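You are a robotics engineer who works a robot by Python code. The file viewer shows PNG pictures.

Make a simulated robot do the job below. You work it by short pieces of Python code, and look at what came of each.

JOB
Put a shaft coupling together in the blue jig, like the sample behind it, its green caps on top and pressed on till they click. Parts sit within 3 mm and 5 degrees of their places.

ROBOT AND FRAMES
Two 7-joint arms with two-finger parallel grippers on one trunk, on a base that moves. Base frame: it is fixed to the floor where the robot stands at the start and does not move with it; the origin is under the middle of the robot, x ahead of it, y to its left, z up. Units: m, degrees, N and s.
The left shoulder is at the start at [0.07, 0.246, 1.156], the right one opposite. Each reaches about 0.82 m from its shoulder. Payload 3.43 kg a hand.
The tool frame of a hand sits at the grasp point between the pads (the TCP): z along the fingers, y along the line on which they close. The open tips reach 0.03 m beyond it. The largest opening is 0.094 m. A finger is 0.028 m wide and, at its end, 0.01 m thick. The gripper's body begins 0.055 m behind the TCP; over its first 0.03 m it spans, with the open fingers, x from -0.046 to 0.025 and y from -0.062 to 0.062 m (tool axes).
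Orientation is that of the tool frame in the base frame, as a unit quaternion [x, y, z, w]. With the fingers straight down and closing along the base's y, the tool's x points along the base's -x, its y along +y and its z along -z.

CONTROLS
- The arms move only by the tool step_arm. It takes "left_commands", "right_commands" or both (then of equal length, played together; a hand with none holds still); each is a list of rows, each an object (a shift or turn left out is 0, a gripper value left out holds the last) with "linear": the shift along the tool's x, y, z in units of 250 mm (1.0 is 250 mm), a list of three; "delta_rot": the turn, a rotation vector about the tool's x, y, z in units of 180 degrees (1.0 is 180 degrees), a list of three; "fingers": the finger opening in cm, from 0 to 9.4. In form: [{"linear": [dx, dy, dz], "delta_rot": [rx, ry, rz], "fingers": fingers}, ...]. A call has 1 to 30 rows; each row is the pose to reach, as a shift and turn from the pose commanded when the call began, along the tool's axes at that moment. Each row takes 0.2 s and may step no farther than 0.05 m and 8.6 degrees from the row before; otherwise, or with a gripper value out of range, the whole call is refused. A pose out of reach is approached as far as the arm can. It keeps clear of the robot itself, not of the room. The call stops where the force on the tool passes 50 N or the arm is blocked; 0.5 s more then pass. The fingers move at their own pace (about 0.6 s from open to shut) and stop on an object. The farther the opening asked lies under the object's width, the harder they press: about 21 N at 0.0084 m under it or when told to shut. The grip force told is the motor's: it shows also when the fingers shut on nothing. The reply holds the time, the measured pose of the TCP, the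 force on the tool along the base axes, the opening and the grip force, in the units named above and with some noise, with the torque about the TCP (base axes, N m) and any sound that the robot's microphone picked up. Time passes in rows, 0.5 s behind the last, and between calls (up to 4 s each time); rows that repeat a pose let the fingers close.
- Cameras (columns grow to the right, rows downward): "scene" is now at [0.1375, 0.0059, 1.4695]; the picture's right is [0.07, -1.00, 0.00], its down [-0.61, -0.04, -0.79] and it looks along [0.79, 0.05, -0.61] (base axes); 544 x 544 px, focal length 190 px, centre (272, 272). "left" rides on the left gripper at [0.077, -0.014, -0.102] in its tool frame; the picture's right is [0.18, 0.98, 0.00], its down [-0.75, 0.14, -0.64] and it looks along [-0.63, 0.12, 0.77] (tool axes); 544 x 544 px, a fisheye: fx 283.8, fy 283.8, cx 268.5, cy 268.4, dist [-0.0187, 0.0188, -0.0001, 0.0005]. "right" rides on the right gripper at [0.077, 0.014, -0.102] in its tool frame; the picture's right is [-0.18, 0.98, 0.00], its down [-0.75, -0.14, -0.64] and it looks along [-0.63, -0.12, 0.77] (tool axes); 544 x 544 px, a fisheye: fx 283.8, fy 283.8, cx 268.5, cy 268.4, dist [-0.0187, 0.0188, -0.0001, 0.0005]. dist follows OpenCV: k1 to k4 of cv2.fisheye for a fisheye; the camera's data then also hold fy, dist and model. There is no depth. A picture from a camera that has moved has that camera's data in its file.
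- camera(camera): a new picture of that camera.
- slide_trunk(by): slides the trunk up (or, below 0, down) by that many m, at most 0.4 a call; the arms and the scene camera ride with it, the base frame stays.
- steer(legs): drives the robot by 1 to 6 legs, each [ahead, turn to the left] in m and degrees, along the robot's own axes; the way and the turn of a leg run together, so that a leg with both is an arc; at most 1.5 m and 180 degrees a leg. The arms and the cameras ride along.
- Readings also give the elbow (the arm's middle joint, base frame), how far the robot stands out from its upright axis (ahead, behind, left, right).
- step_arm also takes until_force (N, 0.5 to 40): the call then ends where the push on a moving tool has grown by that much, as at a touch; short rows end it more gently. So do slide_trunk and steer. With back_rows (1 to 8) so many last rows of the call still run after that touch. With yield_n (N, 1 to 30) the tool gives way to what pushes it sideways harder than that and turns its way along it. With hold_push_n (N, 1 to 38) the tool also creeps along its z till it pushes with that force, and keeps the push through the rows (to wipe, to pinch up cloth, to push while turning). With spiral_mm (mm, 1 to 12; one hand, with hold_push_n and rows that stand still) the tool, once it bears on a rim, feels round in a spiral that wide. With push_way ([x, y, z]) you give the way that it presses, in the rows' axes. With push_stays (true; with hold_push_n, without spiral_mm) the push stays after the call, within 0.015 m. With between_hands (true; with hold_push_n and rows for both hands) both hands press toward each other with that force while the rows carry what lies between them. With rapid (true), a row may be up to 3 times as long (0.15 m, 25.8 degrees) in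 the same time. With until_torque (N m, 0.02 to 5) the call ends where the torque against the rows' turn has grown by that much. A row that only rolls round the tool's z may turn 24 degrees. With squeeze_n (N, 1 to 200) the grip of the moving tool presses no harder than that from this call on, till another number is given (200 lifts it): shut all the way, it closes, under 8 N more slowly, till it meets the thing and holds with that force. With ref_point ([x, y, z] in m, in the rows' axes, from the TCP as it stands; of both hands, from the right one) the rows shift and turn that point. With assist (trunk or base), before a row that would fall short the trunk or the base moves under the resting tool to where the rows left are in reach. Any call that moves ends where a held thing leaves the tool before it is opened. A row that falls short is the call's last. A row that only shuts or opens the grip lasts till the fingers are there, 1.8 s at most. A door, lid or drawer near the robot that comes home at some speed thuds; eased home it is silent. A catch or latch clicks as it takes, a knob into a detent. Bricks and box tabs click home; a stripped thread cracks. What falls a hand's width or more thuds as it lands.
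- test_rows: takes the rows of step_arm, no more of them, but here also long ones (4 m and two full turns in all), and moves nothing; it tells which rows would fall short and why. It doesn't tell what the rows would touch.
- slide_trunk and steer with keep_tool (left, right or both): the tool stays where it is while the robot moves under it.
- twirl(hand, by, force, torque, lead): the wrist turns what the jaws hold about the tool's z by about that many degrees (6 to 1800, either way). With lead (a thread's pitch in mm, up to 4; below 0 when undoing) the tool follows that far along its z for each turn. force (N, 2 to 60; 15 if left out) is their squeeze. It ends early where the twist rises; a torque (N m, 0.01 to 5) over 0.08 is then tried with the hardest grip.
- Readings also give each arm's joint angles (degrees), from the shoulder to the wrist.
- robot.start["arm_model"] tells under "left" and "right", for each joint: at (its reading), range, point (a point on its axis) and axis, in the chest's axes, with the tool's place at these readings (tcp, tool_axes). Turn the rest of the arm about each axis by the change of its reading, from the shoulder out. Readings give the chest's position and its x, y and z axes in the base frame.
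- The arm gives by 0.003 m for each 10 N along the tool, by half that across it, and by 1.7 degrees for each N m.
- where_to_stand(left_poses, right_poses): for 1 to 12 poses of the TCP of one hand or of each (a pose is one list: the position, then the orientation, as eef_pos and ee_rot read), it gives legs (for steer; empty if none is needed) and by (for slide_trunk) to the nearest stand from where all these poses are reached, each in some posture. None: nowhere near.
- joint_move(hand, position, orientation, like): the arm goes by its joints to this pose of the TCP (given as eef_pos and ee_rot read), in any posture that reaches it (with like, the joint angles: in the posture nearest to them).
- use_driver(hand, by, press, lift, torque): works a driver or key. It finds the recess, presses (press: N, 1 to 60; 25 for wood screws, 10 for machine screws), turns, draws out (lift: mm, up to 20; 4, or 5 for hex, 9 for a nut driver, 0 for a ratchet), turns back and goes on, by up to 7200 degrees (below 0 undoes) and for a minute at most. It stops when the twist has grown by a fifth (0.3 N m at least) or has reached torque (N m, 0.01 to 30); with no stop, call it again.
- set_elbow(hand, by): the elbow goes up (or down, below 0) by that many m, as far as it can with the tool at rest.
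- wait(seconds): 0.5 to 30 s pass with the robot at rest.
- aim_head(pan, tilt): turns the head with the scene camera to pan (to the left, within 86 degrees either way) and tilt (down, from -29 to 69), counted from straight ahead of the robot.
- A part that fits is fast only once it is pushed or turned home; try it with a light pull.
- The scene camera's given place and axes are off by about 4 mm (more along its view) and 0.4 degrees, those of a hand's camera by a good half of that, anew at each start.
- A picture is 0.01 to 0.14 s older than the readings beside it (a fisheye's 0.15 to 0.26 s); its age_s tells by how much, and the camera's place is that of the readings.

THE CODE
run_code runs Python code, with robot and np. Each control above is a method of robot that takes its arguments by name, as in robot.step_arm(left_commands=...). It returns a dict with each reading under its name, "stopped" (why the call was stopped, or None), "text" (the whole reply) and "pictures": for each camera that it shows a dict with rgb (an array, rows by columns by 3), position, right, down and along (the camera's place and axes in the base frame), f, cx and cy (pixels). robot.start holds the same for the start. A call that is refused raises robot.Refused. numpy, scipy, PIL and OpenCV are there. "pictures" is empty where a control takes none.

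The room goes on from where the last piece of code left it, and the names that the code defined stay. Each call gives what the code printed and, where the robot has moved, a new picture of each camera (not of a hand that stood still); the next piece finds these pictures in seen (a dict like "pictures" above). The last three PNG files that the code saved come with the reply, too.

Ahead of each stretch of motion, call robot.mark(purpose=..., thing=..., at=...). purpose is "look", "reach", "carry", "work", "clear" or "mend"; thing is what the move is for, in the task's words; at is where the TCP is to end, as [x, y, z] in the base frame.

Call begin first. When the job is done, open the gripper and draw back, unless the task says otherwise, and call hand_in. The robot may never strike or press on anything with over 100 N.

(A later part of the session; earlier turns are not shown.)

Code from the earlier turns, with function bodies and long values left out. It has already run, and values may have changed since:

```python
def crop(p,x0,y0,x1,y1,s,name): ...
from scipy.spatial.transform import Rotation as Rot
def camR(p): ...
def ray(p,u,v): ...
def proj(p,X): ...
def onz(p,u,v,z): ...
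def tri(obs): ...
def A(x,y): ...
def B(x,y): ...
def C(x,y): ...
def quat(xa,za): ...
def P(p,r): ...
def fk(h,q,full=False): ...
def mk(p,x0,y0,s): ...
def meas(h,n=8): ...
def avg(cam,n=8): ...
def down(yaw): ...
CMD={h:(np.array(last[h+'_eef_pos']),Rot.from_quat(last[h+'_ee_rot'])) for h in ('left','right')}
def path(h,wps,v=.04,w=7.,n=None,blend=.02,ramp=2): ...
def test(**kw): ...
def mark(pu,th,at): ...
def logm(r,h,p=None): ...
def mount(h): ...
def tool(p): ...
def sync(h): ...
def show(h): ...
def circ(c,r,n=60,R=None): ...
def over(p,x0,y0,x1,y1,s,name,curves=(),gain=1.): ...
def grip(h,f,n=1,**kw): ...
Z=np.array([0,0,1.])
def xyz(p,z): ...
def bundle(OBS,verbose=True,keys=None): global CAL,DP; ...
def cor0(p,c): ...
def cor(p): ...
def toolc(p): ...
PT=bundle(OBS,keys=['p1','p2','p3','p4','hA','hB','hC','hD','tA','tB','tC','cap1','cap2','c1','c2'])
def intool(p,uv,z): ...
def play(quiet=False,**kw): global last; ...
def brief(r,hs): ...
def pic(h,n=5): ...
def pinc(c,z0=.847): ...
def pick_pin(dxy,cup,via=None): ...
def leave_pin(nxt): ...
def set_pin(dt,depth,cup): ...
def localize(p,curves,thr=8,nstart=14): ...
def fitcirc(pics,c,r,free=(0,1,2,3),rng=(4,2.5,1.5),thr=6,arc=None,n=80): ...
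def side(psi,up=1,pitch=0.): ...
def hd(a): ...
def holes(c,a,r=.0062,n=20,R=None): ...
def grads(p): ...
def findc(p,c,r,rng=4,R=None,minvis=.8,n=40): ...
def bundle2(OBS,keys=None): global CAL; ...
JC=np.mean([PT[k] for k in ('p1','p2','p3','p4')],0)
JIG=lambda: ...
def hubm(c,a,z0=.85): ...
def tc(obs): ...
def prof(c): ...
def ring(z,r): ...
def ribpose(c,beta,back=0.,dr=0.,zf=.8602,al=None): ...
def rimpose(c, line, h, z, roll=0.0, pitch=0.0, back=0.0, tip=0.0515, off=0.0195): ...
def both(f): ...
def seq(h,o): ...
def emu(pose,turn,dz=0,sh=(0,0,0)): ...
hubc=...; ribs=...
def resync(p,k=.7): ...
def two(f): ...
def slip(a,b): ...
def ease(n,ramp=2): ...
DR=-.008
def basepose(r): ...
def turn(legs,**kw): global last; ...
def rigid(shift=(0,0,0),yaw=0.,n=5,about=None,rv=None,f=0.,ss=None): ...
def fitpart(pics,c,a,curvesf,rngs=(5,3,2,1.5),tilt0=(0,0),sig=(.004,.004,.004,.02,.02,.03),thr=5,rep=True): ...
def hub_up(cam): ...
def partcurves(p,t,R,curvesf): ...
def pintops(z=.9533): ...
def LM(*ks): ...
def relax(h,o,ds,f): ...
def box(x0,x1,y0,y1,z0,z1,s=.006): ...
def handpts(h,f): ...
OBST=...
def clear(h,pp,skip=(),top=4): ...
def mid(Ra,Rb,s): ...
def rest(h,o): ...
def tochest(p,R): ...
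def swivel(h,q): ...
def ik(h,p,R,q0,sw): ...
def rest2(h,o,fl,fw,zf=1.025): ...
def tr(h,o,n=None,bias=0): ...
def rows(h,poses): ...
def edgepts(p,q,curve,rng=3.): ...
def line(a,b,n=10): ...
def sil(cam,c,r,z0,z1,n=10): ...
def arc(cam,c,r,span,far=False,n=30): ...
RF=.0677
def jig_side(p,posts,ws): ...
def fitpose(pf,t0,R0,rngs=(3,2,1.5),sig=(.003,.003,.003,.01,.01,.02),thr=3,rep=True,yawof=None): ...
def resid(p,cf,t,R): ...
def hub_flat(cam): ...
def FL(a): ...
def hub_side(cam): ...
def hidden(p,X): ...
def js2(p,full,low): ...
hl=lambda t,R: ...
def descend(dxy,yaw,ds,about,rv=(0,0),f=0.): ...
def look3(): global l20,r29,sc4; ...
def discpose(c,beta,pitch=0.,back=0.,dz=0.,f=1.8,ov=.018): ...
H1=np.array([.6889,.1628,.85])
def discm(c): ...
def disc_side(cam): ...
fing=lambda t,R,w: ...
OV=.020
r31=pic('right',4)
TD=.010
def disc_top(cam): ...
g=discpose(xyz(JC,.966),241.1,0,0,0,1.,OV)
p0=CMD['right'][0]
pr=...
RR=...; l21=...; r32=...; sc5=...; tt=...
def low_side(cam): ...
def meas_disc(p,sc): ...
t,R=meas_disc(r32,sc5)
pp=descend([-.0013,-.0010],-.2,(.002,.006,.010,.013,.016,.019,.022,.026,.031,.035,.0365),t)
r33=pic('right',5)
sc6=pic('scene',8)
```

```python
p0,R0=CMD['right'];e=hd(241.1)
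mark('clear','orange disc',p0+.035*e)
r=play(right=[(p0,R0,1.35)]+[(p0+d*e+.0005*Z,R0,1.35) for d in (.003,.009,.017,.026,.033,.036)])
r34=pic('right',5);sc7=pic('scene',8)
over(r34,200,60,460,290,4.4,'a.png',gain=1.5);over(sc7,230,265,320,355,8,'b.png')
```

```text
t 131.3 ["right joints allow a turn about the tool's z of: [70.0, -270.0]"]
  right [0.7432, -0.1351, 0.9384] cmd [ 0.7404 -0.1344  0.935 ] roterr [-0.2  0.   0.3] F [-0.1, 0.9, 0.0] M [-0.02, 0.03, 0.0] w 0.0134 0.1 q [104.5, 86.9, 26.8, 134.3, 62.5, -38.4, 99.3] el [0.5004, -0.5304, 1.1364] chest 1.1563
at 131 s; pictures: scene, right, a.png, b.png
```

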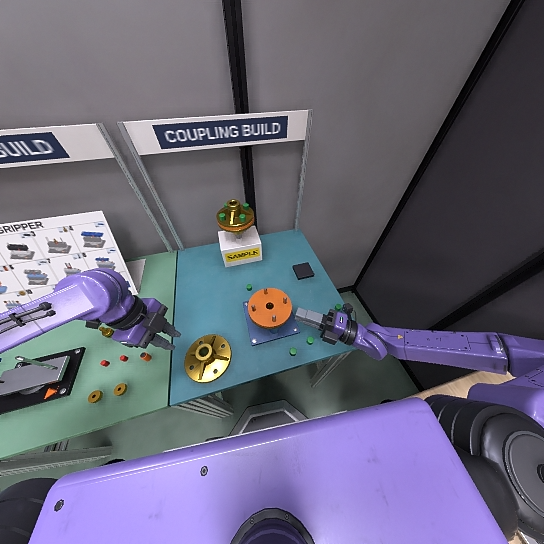

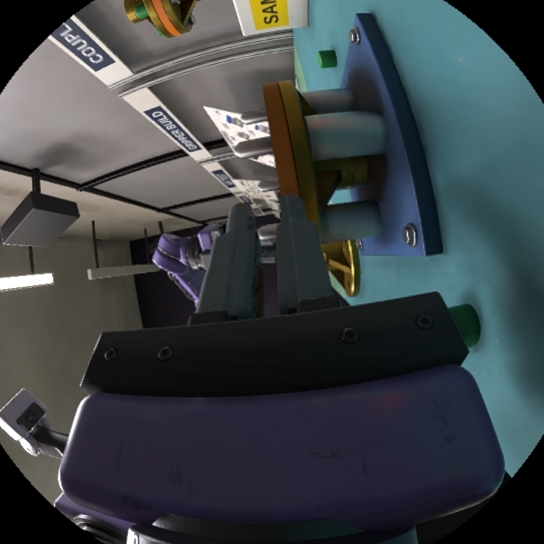

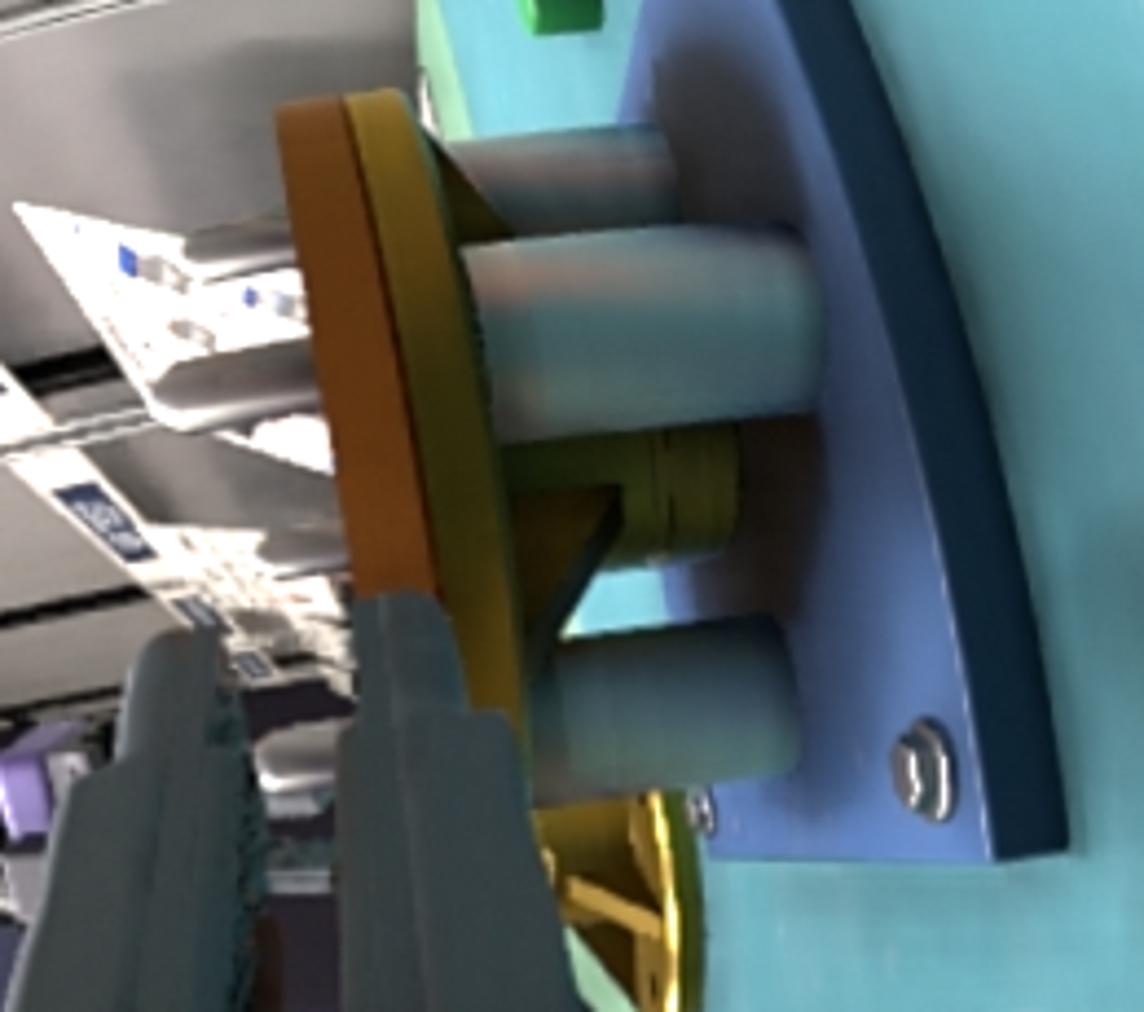

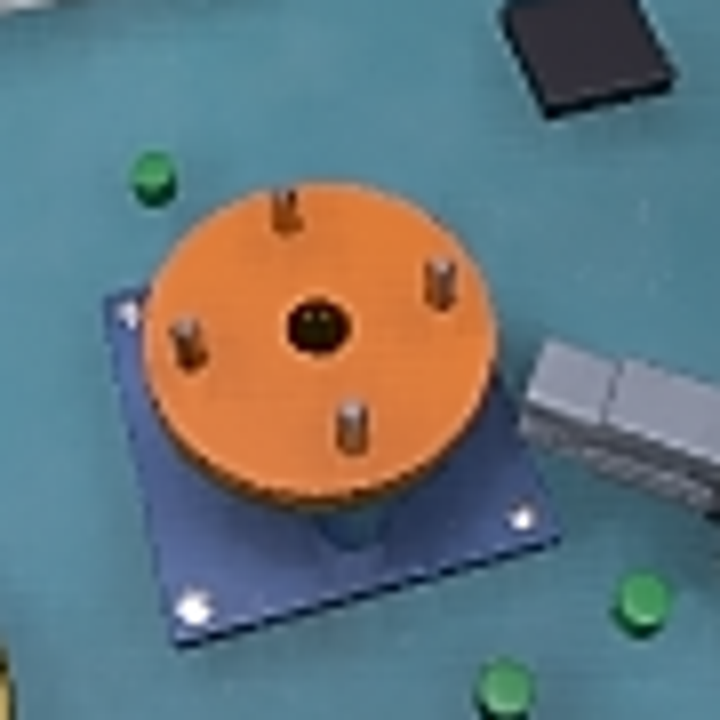

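```python
OBST.pop('disc');OBST['pad']=(PT['d0'][:2],.045,.85,.865);OBST['low']=(JC[:2],.068,.908,.929)
localize(l21,hubc(H1,29.8)+LM('w3'));print(toolc(l21)[0]-CMD['left'][0]);resync(l21)
a=ribpose(H1,254.8,.11,dr=.001);b=ribpose(H1,254.8,.04,dr=.001)
R1=quat(Z+.2*hd(-29),hd(63)-.3*Z);R2=quat(hd(150),hd(68)-1.3*Z)
pr=path('right',[([.80,-.16,1.01],R1,1.6),([.79,-.04,1.04],R2,1.8),(a[0],mid(R2,a[1],.95),2.0),(*b,2.0)],v=.025,w=8.2,blend=.015,ramp=2)
pl0=path('left',[(*ribpose(H1,74.8,.04,dr=.001),2.0)],n=7)
pl=[(*CMD['left'],2.0)]*(len(pr)-7)+pl0;print(len(pr),max(np.degrees((x[1].inv()*y[1]).magnitude()) for x,y in zip(pr,pr[1:])))
clear('right',pr);clear('left',pl0)
def fut(h,o): return [(*x,1.) for x in (ribpose(H1,74.8+o,dr=-.008),ribpose(H1,74.8+o,dr=-.008,zf=.92),ribpose(H1,74.8+o,dr=-.008,zf=.982),ribpose((H1+JC)/2,64+o,dr=-.008,zf=.982),ribpose(JC,53.6+o,dr=-.008,zf=.975),ribpose(JC,53.6+o,dr=-.008,zf=.94),ribpose(JC,53.6+o,.05,zf=.94))]
t=test(left=pl[::-2][::-1]+fut('left',0),right=pr[::-2][::-1]+fut('right',180))
```

```text
loc n 90 rms 0.4 d [-1.9  0.1 -0.3 -0.6 -0.4  1.9]
[-0.0019 -0.0013  0.0015]
40 8.033666043092973
  clear right [('hub1', 8.1, 'tip', 39), ('low', 17.0, 'tip', 1), ('cap2', 22.7, 'body', 0), ('hub1r', 29.1, 'tip', 39)]
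  clear left [('hub1', 8.1, 'tip', 6), ('hub1r', 29.1, 'tip', 6), ('hub1f', 39.8, 'tip', 6), ('table', 50.0, 'tip', 6)]
every row is in reach
at 131 s; pictures: scene
```

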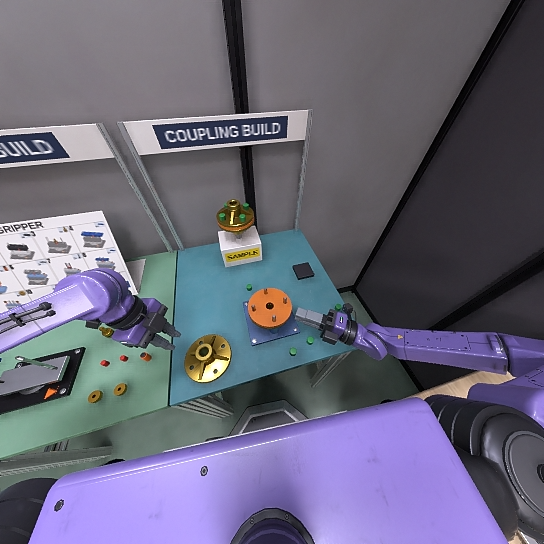

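```python
mark('reach','second brass hub (ribs, both hands)',ribpose(H1,254.8)[0])
r=play(left=pl,right=pr)
l22=pic('left');r35=pic('right')
for p,nm in ((l22,'a.png'),(r35,'b.png')):
    t,R=localize(p,hubc(H1,29.8),nstart=20);h=p['cam'];print(t,np.round((t-CMD[h][0])*1e3,1),(R*CMD[h][1].inv()).as_rotvec(degrees=True))
    over(p,160,110,380,330,4,nm,hubc(H1,29.8)+[ribs(H1,29.8)],gain=1.2)
```

```text
t 140.3 ["left joints allow a turn about the tool's z of: [140.0, -310.0]", "right joints allow a turn about the tool's z of: [160.0, -230.0]"]
  left [0.7062, 0.219, 0.9328] cmd [0.7039 0.2179 0.9326] roterr [ 0.2  0.2 -0.1] F [0.7, -0.9, 0.1] M [0.0, -0.01, 0.02] w 0.0211 0.0 q [124.1, 71.5, 46.6, 135.9, -56.5, -77.4, -29.7] el [0.5227, 0.526, 1.2034] chest 1.1556
  right [0.6755, 0.1066, 0.9344] cmd [0.6739 0.1077 0.9326] roterr [ 0.1  0.  -0. ] F [-0.2, -0.8, 0.7] M [0.0, 0.03, 0.01] w 0.0194 0.0 q [105.4, 10.3, 73.6, 119.6, -73.7, -68.9, 56.9] el [0.7372, -0.253, 1.2243] chest 1.1556
  loc n 55 rms 0.29 d [-2.   0.4 -0.7 -0.4 -0.6  0.1]
[0.7038 0.2181 0.9328] [-0.1  0.2  0.1] [ 0.0664  0.0937 -0.1002]
  loc n 58 rms 0.31 d [ 2.1  0.2 -1.  -0.2  0.3  6.5]
[0.6726 0.1074 0.9358] [-1.3 -0.3  3.1] [ 0.183   0.3926 -0.1728]
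at 140 s; pictures: scene, right, left, a.png, b.png
```

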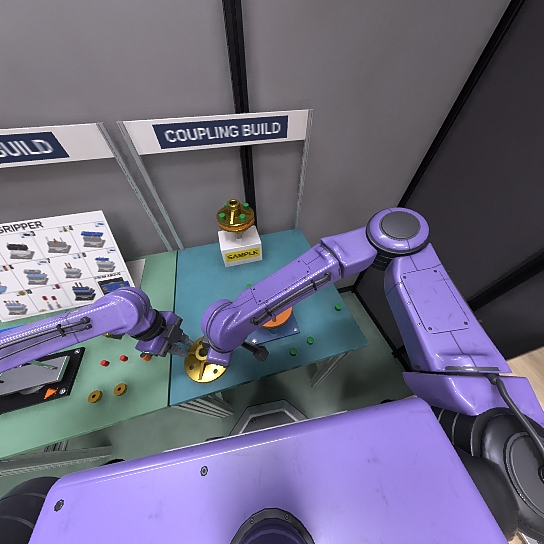

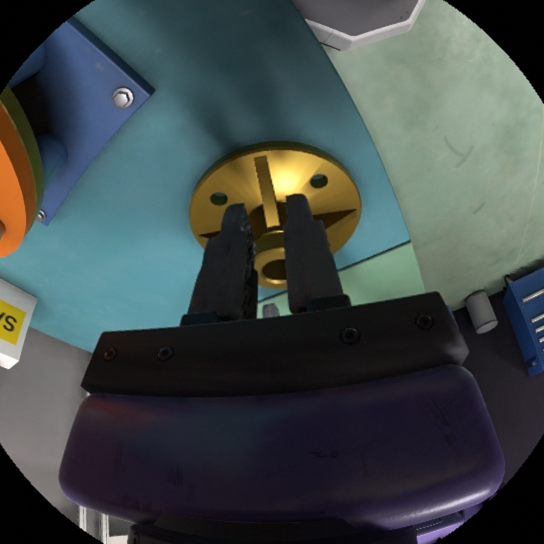

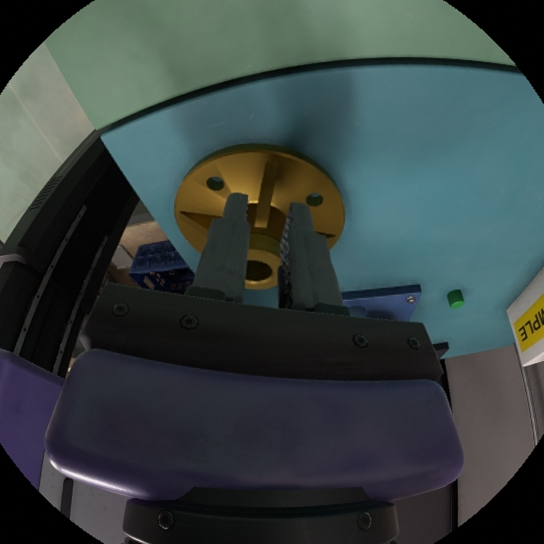

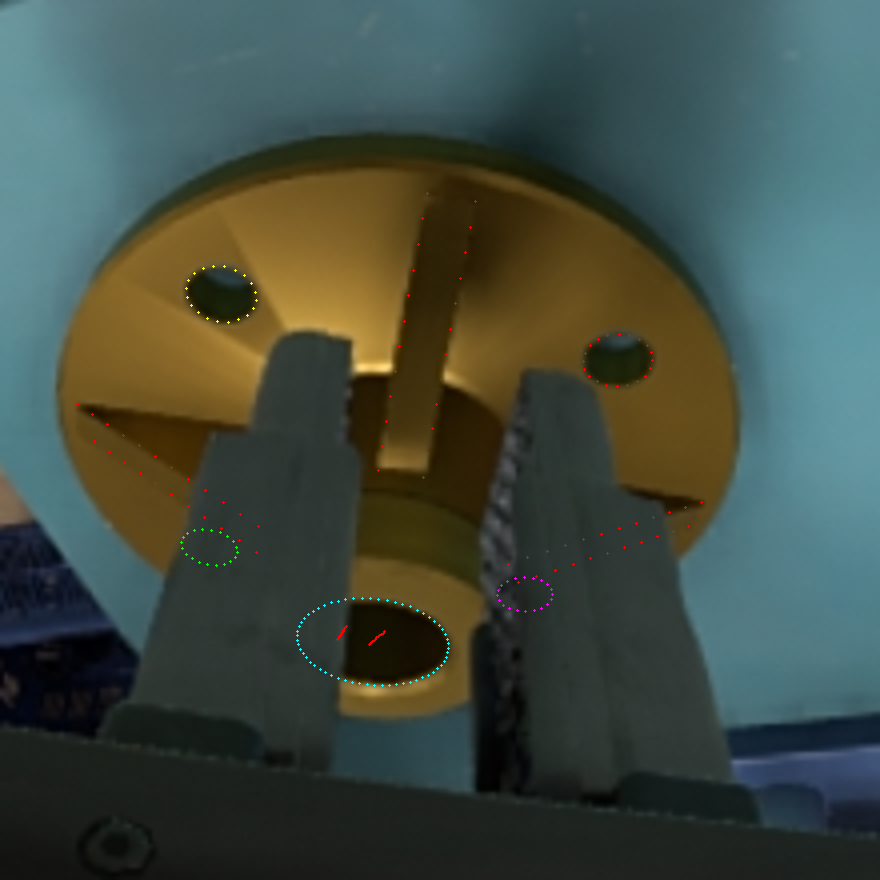

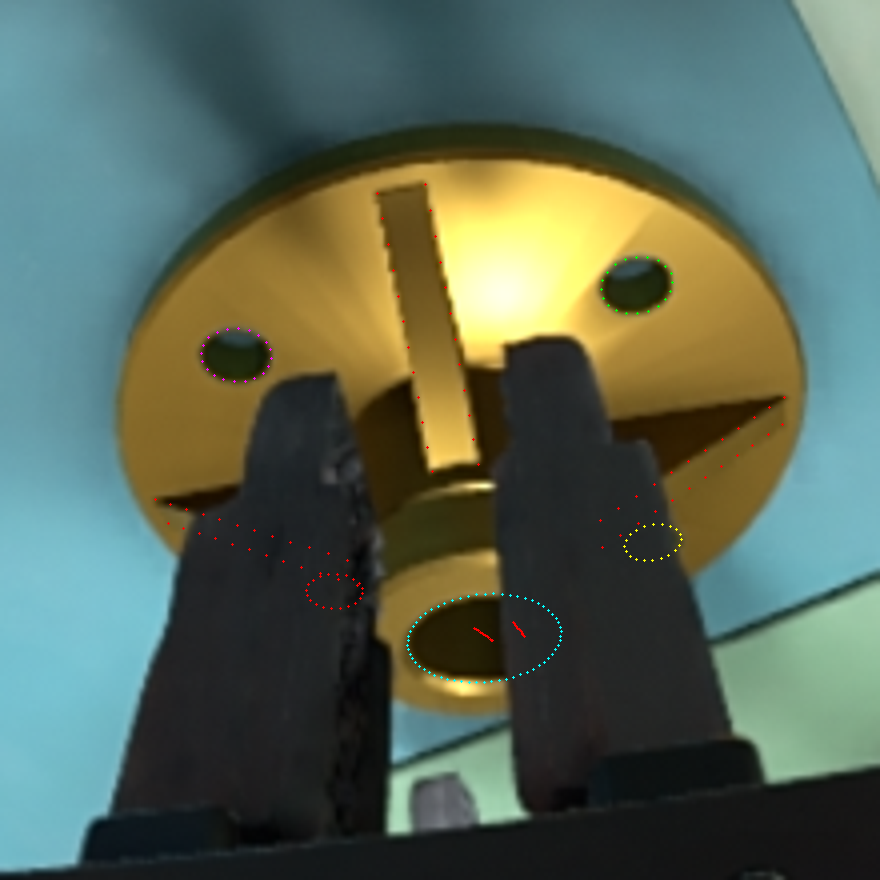

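```python
resync(l22,.5);resync(r35,.4);LINE=74.8
r=play(**two(lambda h,o:[(*ribpose(H1,LINE+o,b,dr=d),f) for b,d,f in ((.033,.001,1.8),(.022,.001,1.6),(.011,.001,1.4),(.004,.0005,1.3),(0,0,1.3),(0,-.002,1.3),(0,-.003,1.3),(0,-.003,0.))]))
assert not r['stopped'] and all(.006<r[h+'_gripper_width']<.009 for h in CMD)
l23=pic('left',4);r36=pic('right',4)
def inhand(p,t0,R0):
    t,R=fitpose([(p,hub_up)],t0,R0,rngs=(5,3,2,1.5),sig=(.004,.004,.004,.03,.03,.03),thr=4,rep=False);tt,RR=toolc(p);return RR.inv().apply(t-tt),RR.inv()*R
IH={p['cam']:inhand(p,xyz(H1,.8602),Rot.from_euler('z',29.8,degrees=True)) for p in (l23,r36)}
print({h:IH[h][0] for h in IH})
def chk():
    out={};ps={}
    for h in CMD:
        p=pic(h,3);tt,RR=tool(p);x=inhand(p,tt+RR.apply(IH[h][0]),RR*IH[h][1]);out[h]=np.round((x[0]-IH[h][0])*1e3,1);ps[h]=p
    print('  slip mm',out);return max(np.linalg.norm(v) for v in out.values()),ps
mark('carry','second brass hub',ribpose(JC,233.6,zf=.9395)[0])
r=play(**two(lambda h,o:[(*ribpose(H1,LINE+o,dr=d,zf=.8602+dz),0.) for d,dz in ((-.005,0),(-.007,.0005),(DR,.003),(DR,.008),(DR,.014),(DR,.018))]))
s,ps=chk()
if s<2 and not r['stopped']:
    r=play(**two(lambda h,o:[(*ribpose(H1,LINE+o,dr=DR,zf=.8782+.104*s),0.) for s in ease(11)]));s,ps=chk()
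```

```text
t 142.5 ["left joints allow a turn about the tool's z of: [140.0, -320.0]", "right joints allow a turn about the tool's z of: [140.0, -230.0]"]
  left [0.7012, 0.2067, 0.894] cmd [0.7001 0.2041 0.894 ] roterr [ 0.3 -0.3  0.1] F [0.9, 3.7, 0.5] M [0.2, 0.04, 0.02] w 0.0074 20.8 q [118.4, 66.7, 44.6, 135.3, -65.6, -68.7, -28.7] el [0.543, 0.5149, 1.2023] chest 1.1556
  right [0.6799, 0.1203, 0.8942] cmd [0.6777 0.1215 0.894 ] roterr [-0.3  0.3  0.1] F [-0.5, -3.1, 1.2] M [-0.04, -0.03, 0.03] w 0.0079 21.0 q [100.4, 6.2, 69.9, 114.7, -79.7, -66.4, 56.7] el [0.7441, -0.2277, 1.1971] chest 1.1556
{'left': array([-0.0335,  0.0002,  0.0446]), 'right': array([-0.0333, -0.0003,  0.0424])}
t 144.2 ["left joints allow a turn about the tool's z of: [150.0, -310.0]", "right joints allow a turn about the tool's z of: [140.0, -230.0]"]
  left [0.7031, 0.2063, 0.9079] cmd [0.6988 0.1993 0.912 ] roterr [ 1.4 -0.5 -0. ] F [4.6, 16.8, -8.2] M [0.58, -0.06, 0.02] w 0.0077 20.7 q [119.1, 67.1, 46.7, 136.2, -63.9, -72.1, -26.4] el [0.5425, 0.5163, 1.2056] chest 1.157
  right [0.6816, 0.1206, 0.9066] cmd [0.679  0.1263 0.912 ] roterr [-1.6  0.7  0. ] F [-5.4, -16.8, -7.7] M [-0.55, 0.08, 0.0] w 0.0079 20.4 q [102.3, 5.7, 71.0, 114.3, -75.6, -67.9, 56.0] el [0.7401, -0.2276, 1.2082] chest 1.157
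  slip mm {'left': array([-0.1, -0.1, -0.5]), 'right': array([-0.2,  0. , -0.8])}
t 146.8 ["left joints allow a turn about the tool's z of: [150.0, -230.0]", "right joints allow a turn about the tool's z of: [190.0, -260.0]"]
  left [0.7036, 0.2071, 1.0128] cmd [0.6988 0.1993 1.016 ] roterr [ 1.5 -0.6 -0. ] F [6.7, 21.0, -10.3] M [0.73, -0.08, 0.07] w 0.0077 21.3 q [135.2, 69.6, 52.2, 137.1, -40.4, -88.1, -22.3] el [0.5176, 0.5178, 1.231] chest 1.1564
  right [0.6811, 0.1223, 1.0109] cmd [0.679  0.1263 1.016 ] roterr [-1.6  0.6  0.2] F [-6.6, -21.3, -6.7] M [-0.58, 0.04, 0.02] w 0.0079 20.9 q [112.2, 9.2, 81.8, 114.9, -56.9, -77.6, 54.0] el [0.7237, -0.246, 1.262] chest 1.1564
  slip mm {'left': array([-0.1, -0. , -0.4]), 'right': array([-0.4,  0. , -1. ])}
at 147 s; pictures: scene, right, left
```

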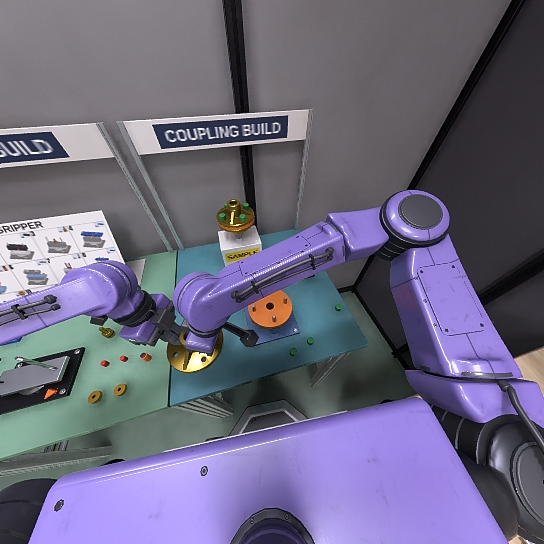

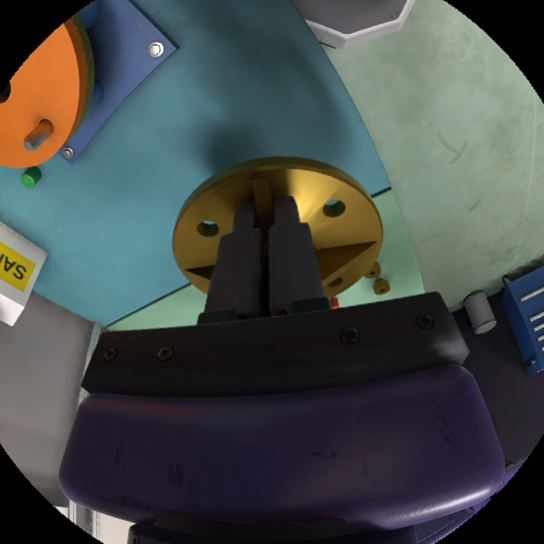

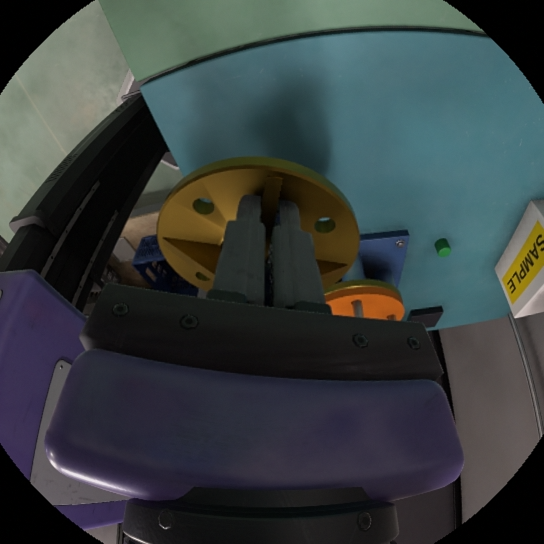

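```python
pp=rigid(xyz(JC-H1,0),yaw=-21.2,about=H1,ss=ease(19,3))
for h in pp: pp[h]+=[(pp[h][18][0]-d*Z,pp[h][18][1],0.) for d in (.003,.006)]
if 'every' in test(**pp): r=play(**pp)
def look2(show=True):
    global l24,r37
    l24=pic('left',5);r37=pic('right',5);out=[]
    for p,ws,cap in ((l24,('w2','w3'),('cap4',)),(r37,('w1','w2','w4'),('cap1','cap2'))):
        cs=[circ(PT[k],.0066,28) for k in ws]+[arc(p['position'],xyz(JC+[-.0005,0,0],.9092),RF,50,n=40)]+[arc(p['position'],PT[k]-.001*Z,.0104,80,far=True,n=16) for k in cap];p['cs']=cs
        tt,RR=localize(p,cs,thr=4);h=p['cam']
        out.append(fitpose([(p,hub_up)],tt+RR.apply(IH[h][0]),RR*IH[h][1],thr=4))
    t,R=fitpose([(l24,hub_up),(r37,hub_up)],(out[0][0]+out[1][0])/2,out[0][1],thr=4)
    for p,nm in ((l24,'a.png'),(r37,'b.png')): over(p,110,10,430,330,3.4,nm,p['cs']+partcurves(p,t,R,hub_up)+pintops(.953),gain=1.4)
    return t,R
t,R=look2()
```

```text
every row is in reach
t 151.4 ["left joints allow a turn about the tool's z of: [180.0, -230.0]", "right joints allow a turn about the tool's z of: [210.0, -240.0]"]
  left [0.8265, 0.0025, 1.0065] cmd [ 0.8193 -0.0035  1.01  ] roterr [ 1.3 -0.9  0.7] F [16.1, 14.7, -9.4] M [0.62, -0.39, 0.29] w 0.0077 21.4 q [114.3, 17.6, 68.1, 93.4, -31.1, -82.0, -40.4] el [0.6911, 0.3235, 1.2618] chest 1.1567
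  right [0.7756, -0.0685, 1.0038] cmd [ 0.7744 -0.0644  1.01  ] roterr [-1.1  1.2  0.7] F [-16.3, -13.4, -8.0] M [-0.5, 0.28, 0.15] w 0.0079 20.7 q [114.1, 47.8, 72.6, 128.7, -59.7, -81.2, 50.6] el [0.6634, -0.4258, 1.239] chest 1.1567
  loc n 108 rms 0.4 d [-0.2  0.1  1.1  0.5  0.7 -1.1]
   ['l'] part [ 0.7994 -0.034   0.9703] dJC [ 2.5 -0. ] tilt [ 1.11 -0.06] yaw 9.27 med 0.13 111
  loc n 124 rms 0.51 d [ 0.4 -0.4 -1.3 -0.6  0.8  1.5]
   ['r'] part [ 0.7988 -0.0342  0.9725] dJC [ 2.  -0.3] tilt [-0.05  0.26] yaw 9.27 med 0.16 114
   ['l', 'r'] part [ 0.7992 -0.034   0.9715] dJC [ 2.3 -0. ] tilt [-0.45  0.72] yaw 9.24 med 0.31 211
at 151 s; pictures: scene, right, left, a.png, b.png
```

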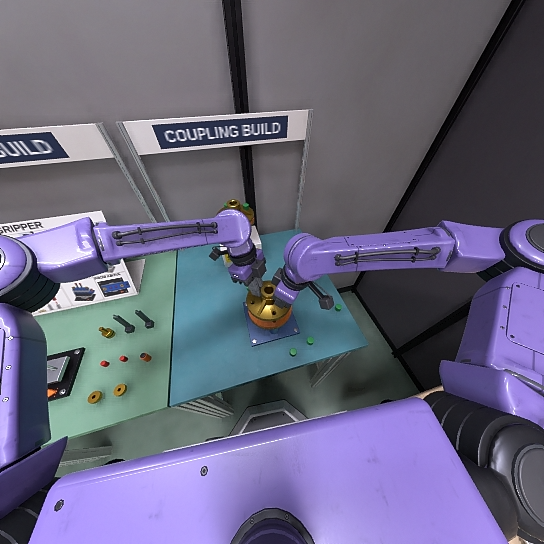

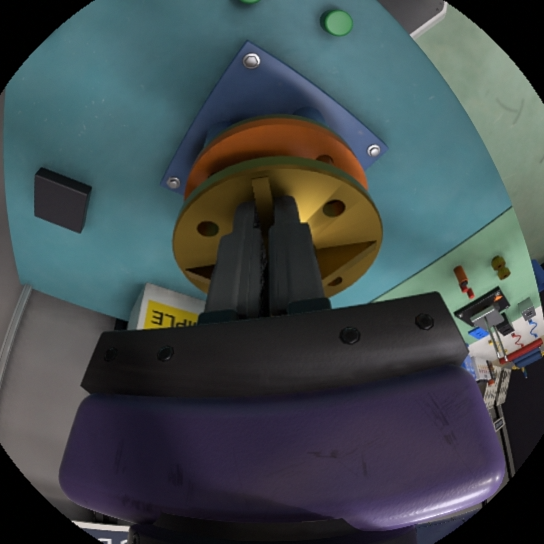

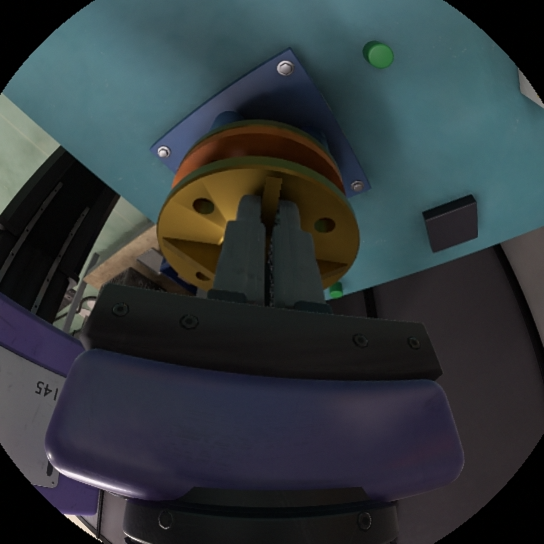

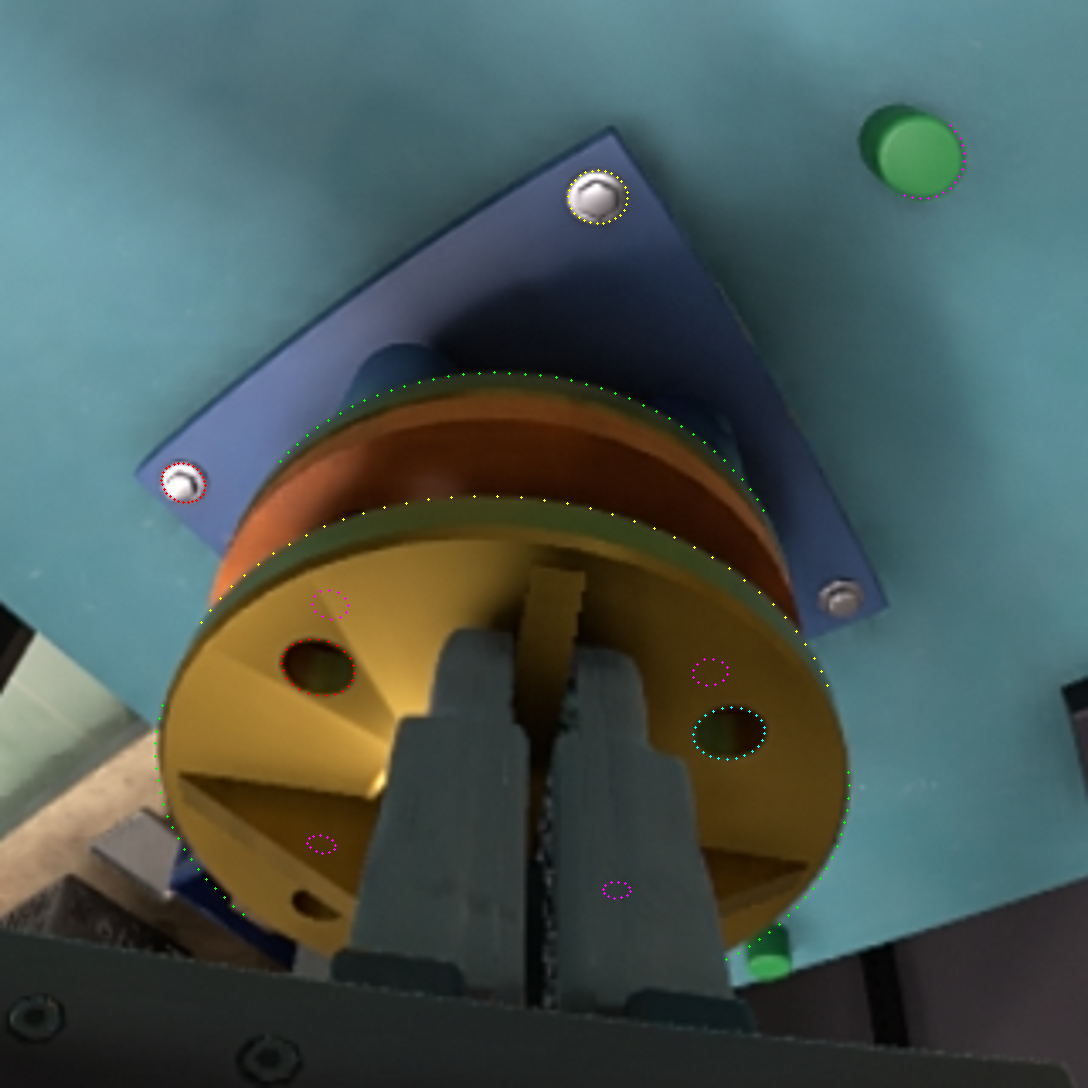

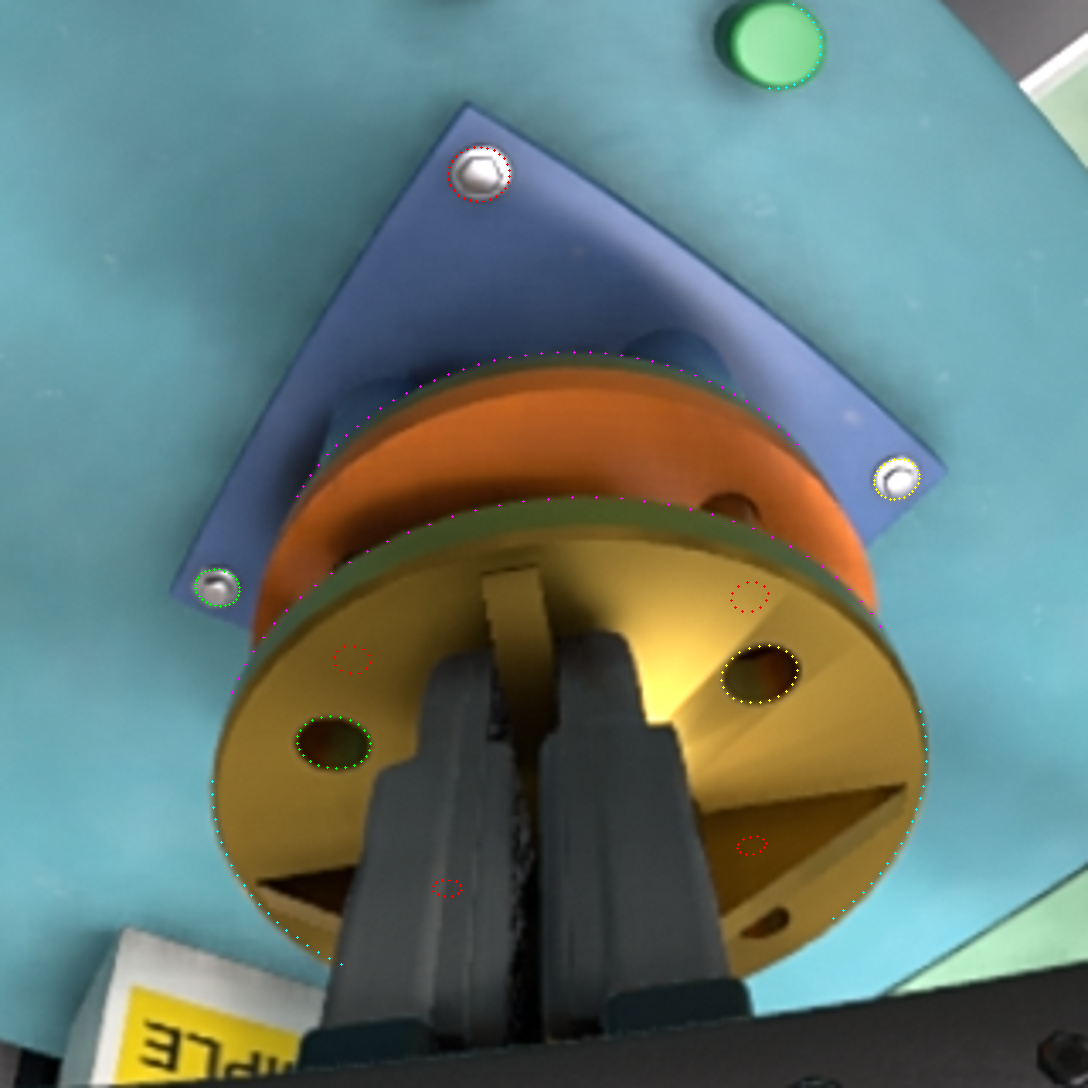

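```python
r=play(**descend([-.0028,.0001],-.65,(.001,.004,.007,.010,.013,.017,.021,.025,.029,.031,.033,.034),t,rv=(-.3,0)),until_force=6)
t,R=look2()
```

```text
t 154.4 ["left joints allow a turn about the tool's z of: [180.0, -220.0]", "right joints allow a turn about the tool's z of: [220.0, -230.0]", "stopped in row 12 (right hand): the force on the tool changed by as much as was asked; the commanded pose now lies on the row's line, as far along as the tool got"]
  left [0.8245, 0.0019, 0.9764] cmd [ 0.8168 -0.0035  0.9765] roterr [ 1.2 -0.8  0.3] F [0.9, -0.1, -0.5] M [0.03, -0.02, 0.01] w 0.0077 20.7 q [111.6, 17.1, 66.2, 93.8, -34.4, -78.1, -42.8] el [0.6965, 0.3242, 1.2506] chest 1.1566
  right [0.7719, -0.0677, 0.9749] cmd [ 0.7713 -0.0638  0.9762] roterr [-1.4  1.2  0.3] F [0.4, 0.1, -1.1] M [0.01, -0.01, 0.03] w 0.0079 20.9 q [110.8, 46.9, 70.6, 129.3, -65.9, -79.0, 53.1] el [0.6704, -0.4241, 1.2237] chest 1.1566
  loc n 109 rms 0.51 d [-1.3 -0.9  1.9  1.4  0.4 -3.1]
   ['l'] part [ 0.7966 -0.0335  0.9394] dJC [-0.2  0.4] tilt [ 0.66 -0.02] yaw 8.14 med 0.17 98
  loc n 127 rms 0.55 d [-0.3 -1.5 -0.3 -1.6  0.5  4. ]
   ['r'] part [ 0.7964 -0.0337  0.9406] dJC [-0.4  0.2] tilt [-0.23  0.12] yaw 8.15 med 0.17 102
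   ['l', 'r'] part [ 0.7967 -0.0334  0.9402] dJC [-0.2  0.5] tilt [-0.06 -0.05] yaw 8.06 med 0.25 195
at 154 s; pictures: scene, right, left, a.png, b.png
```

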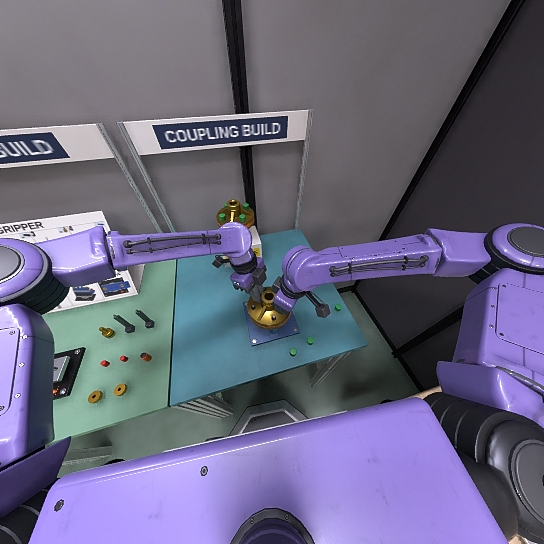

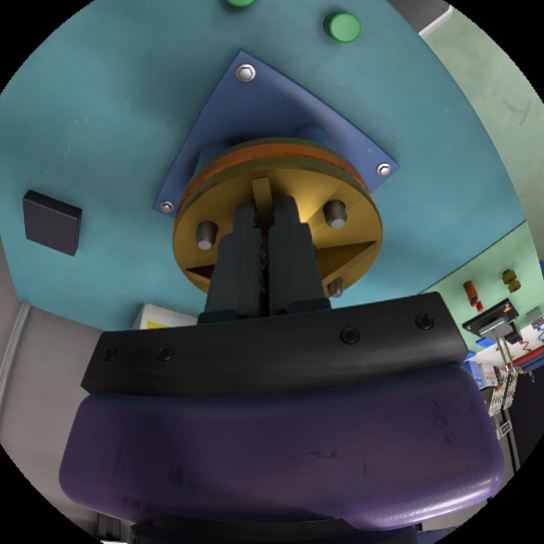

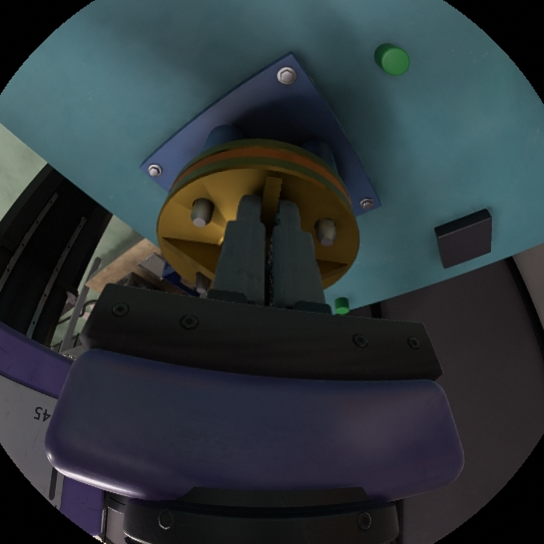

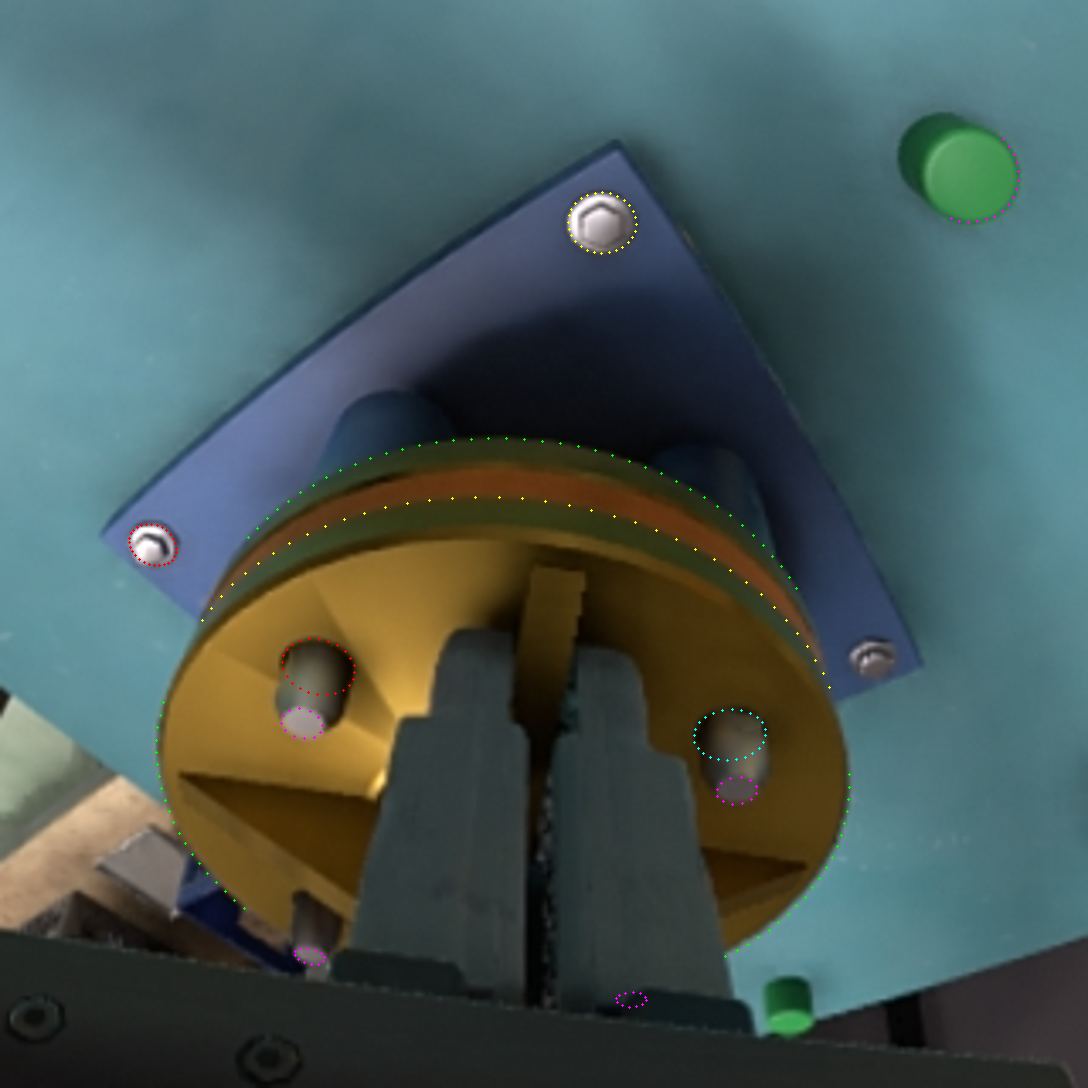

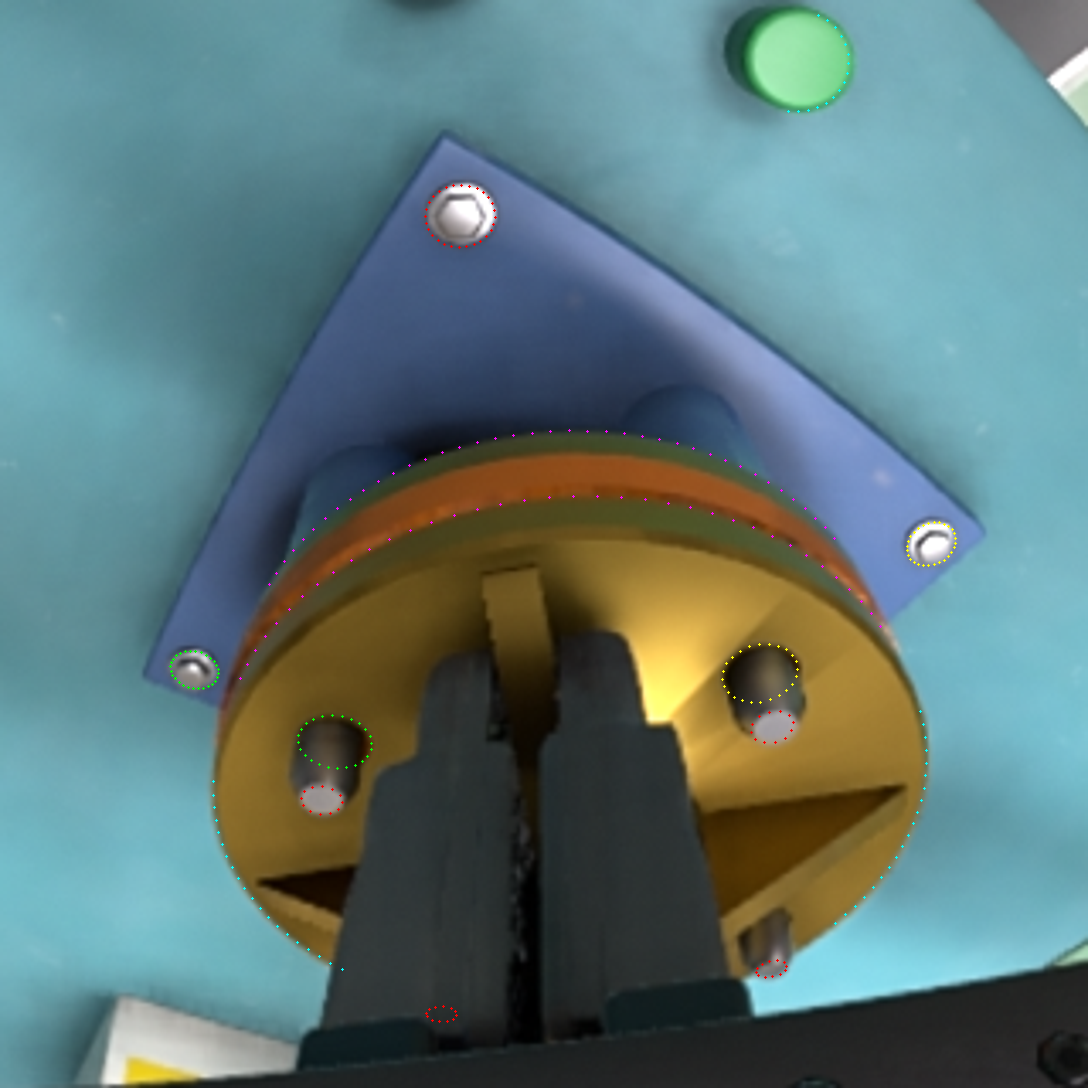

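```python
resync(l24,1.);resync(r37,1.)
for k in ('hub1','hub1f','hub1r'): OBST.pop(k)
OBST['low']=(JC[:2],.068,.908,.940);OBST['boss']=(JC[:2],.0235,.908,.984)
mark('clear','second brass hub',CMD['right'][0])
play(**two(lambda h,o:[(CMD[h][0]+.0005*hd(53.6+o),CMD[h][1],1.5)]*2),quiet=True)
RL=down(-81.4);RR_=down(8.6)
def tocap(h,o,cap,R,n=None):
    a=ribpose(JC,53.6+o,.055,dr=.002,zf=.940)
    return path(h,[(*a,2.2),(xyz(PT[cap],1.005),R,3.6),(xyz(PT[cap],.915),R,3.6)],v=.025,w=7,blend=.012,ramp=2,n=n)
pl=tocap('left',0,'cap4',RL,16);pr=tocap('right',180,'cap2',RR_,16)
clear('left',pl);clear('right',pr)
CH=.0165;CR=.0104
def capm(c,cam): return sil(cam,c,CR,c[2]-.014,c[2]-.003,8)+[arc(cam,c-.001*Z,CR,80,far=True,n=20),arc(cam,c-CH*Z,CR,70,n=16)]
def capf(cam): return [(c,np.ones(len(c),bool)) for c in capm(np.zeros(3),cam)]
def seecap(h,cap,nm):
    p=pic(h,5);f=findc(p,PT[cap]-.0007*Z,.0098,rng=7,minvis=.5);c0=onz(cor(p),*f[0],PT[cap][2]-.0007)+.0007*Z
    t,R=fitpose([(p,capf)],c0,Rot.identity(),sig=(.003,.003,.001,1e-4,1e-4,1e-4),rep=False);tt,RR=toolc(p)
    print(h,'cap',t,'map',PT[cap],'tool',tt,'rel',t-tt,'rot',(RR*CMD[h][1].inv()).as_rotvec(degrees=True))
    over(p,210,140,330,260,7,nm,partcurves(p,t,R,capf),gain=1.3);return p,t
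if 'every' in test(left=pl+[(xyz(PT['cap4'],.88),RL,3)],right=pr+[(xyz(PT['cap2'],.88),RR_,3)]):
    mark('reach','green cap',xyz(PT['cap2'],.882))
    r=play(left=pl,right=pr)
    l25,c4=seecap('left','cap4','a.png');r38,c2=seecap('right','cap2','b.png')
```

```text
clear left [('boss', 2.0, 'tip', 0), ('low', 5.6, 'tip', 0), ('pinp4', 11.7, 'tip', 0), ('pinp3', 11.9, 'tip', 0)]
  clear right [('boss', 1.2, 'tip', 0), ('low', 5.0, 'tip', 0), ('pinp1', 11.0, 'tip', 0), ('pinp2', 12.8, 'tip', 0)]
every row is in reach
t 158.6 ["left joints allow a turn about the tool's z of: [180.0, -170.0]", "right joints allow a turn about the tool's z of: [180.0, -280.0]"]
  left [0.9269, 0.0279, 0.918] cmd [0.9259 0.03   0.915 ] roterr [-0.2 -0.3  0.1] F [0.1, 0.2, 0.0] M [-0.01, -0.03, 0.0] w 0.036 0.1 q [110.5, 1.7, 49.9, 70.4, -32.9, -74.6, -10.8] el [0.7075, 0.2506, 1.2423] chest 1.1559
  right [0.6989, -0.1487, 0.9163] cmd [ 0.7001 -0.1499  0.915 ] roterr [-0.1 -0.2  0. ] F [0.2, -0.3, 0.3] M [0.0, 0.0, 0.0] w 0.036 0.0 q [116.4, 55.5, 53.8, 141.1, -67.8, -83.0, 99.3] el [0.6334, -0.4592, 1.2246] chest 1.1559
left cap [0.9285 0.0297 0.8632] map [0.9259 0.03   0.8648] tool [0.9275 0.0291 0.9155] rel [ 0.001   0.0007 -0.0523] rot [-0.3359 -0.2039  0.0785]
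right cap [ 0.6999 -0.1506  0.8656] map [ 0.7001 -0.1499  0.8647] tool [ 0.7    -0.1494  0.9167] rel [-0.     -0.0012 -0.051 ] rot [-0.0647 -0.2641 -0.0716]
at 159 s; pictures: scene, right, left, a.png, b.png
```

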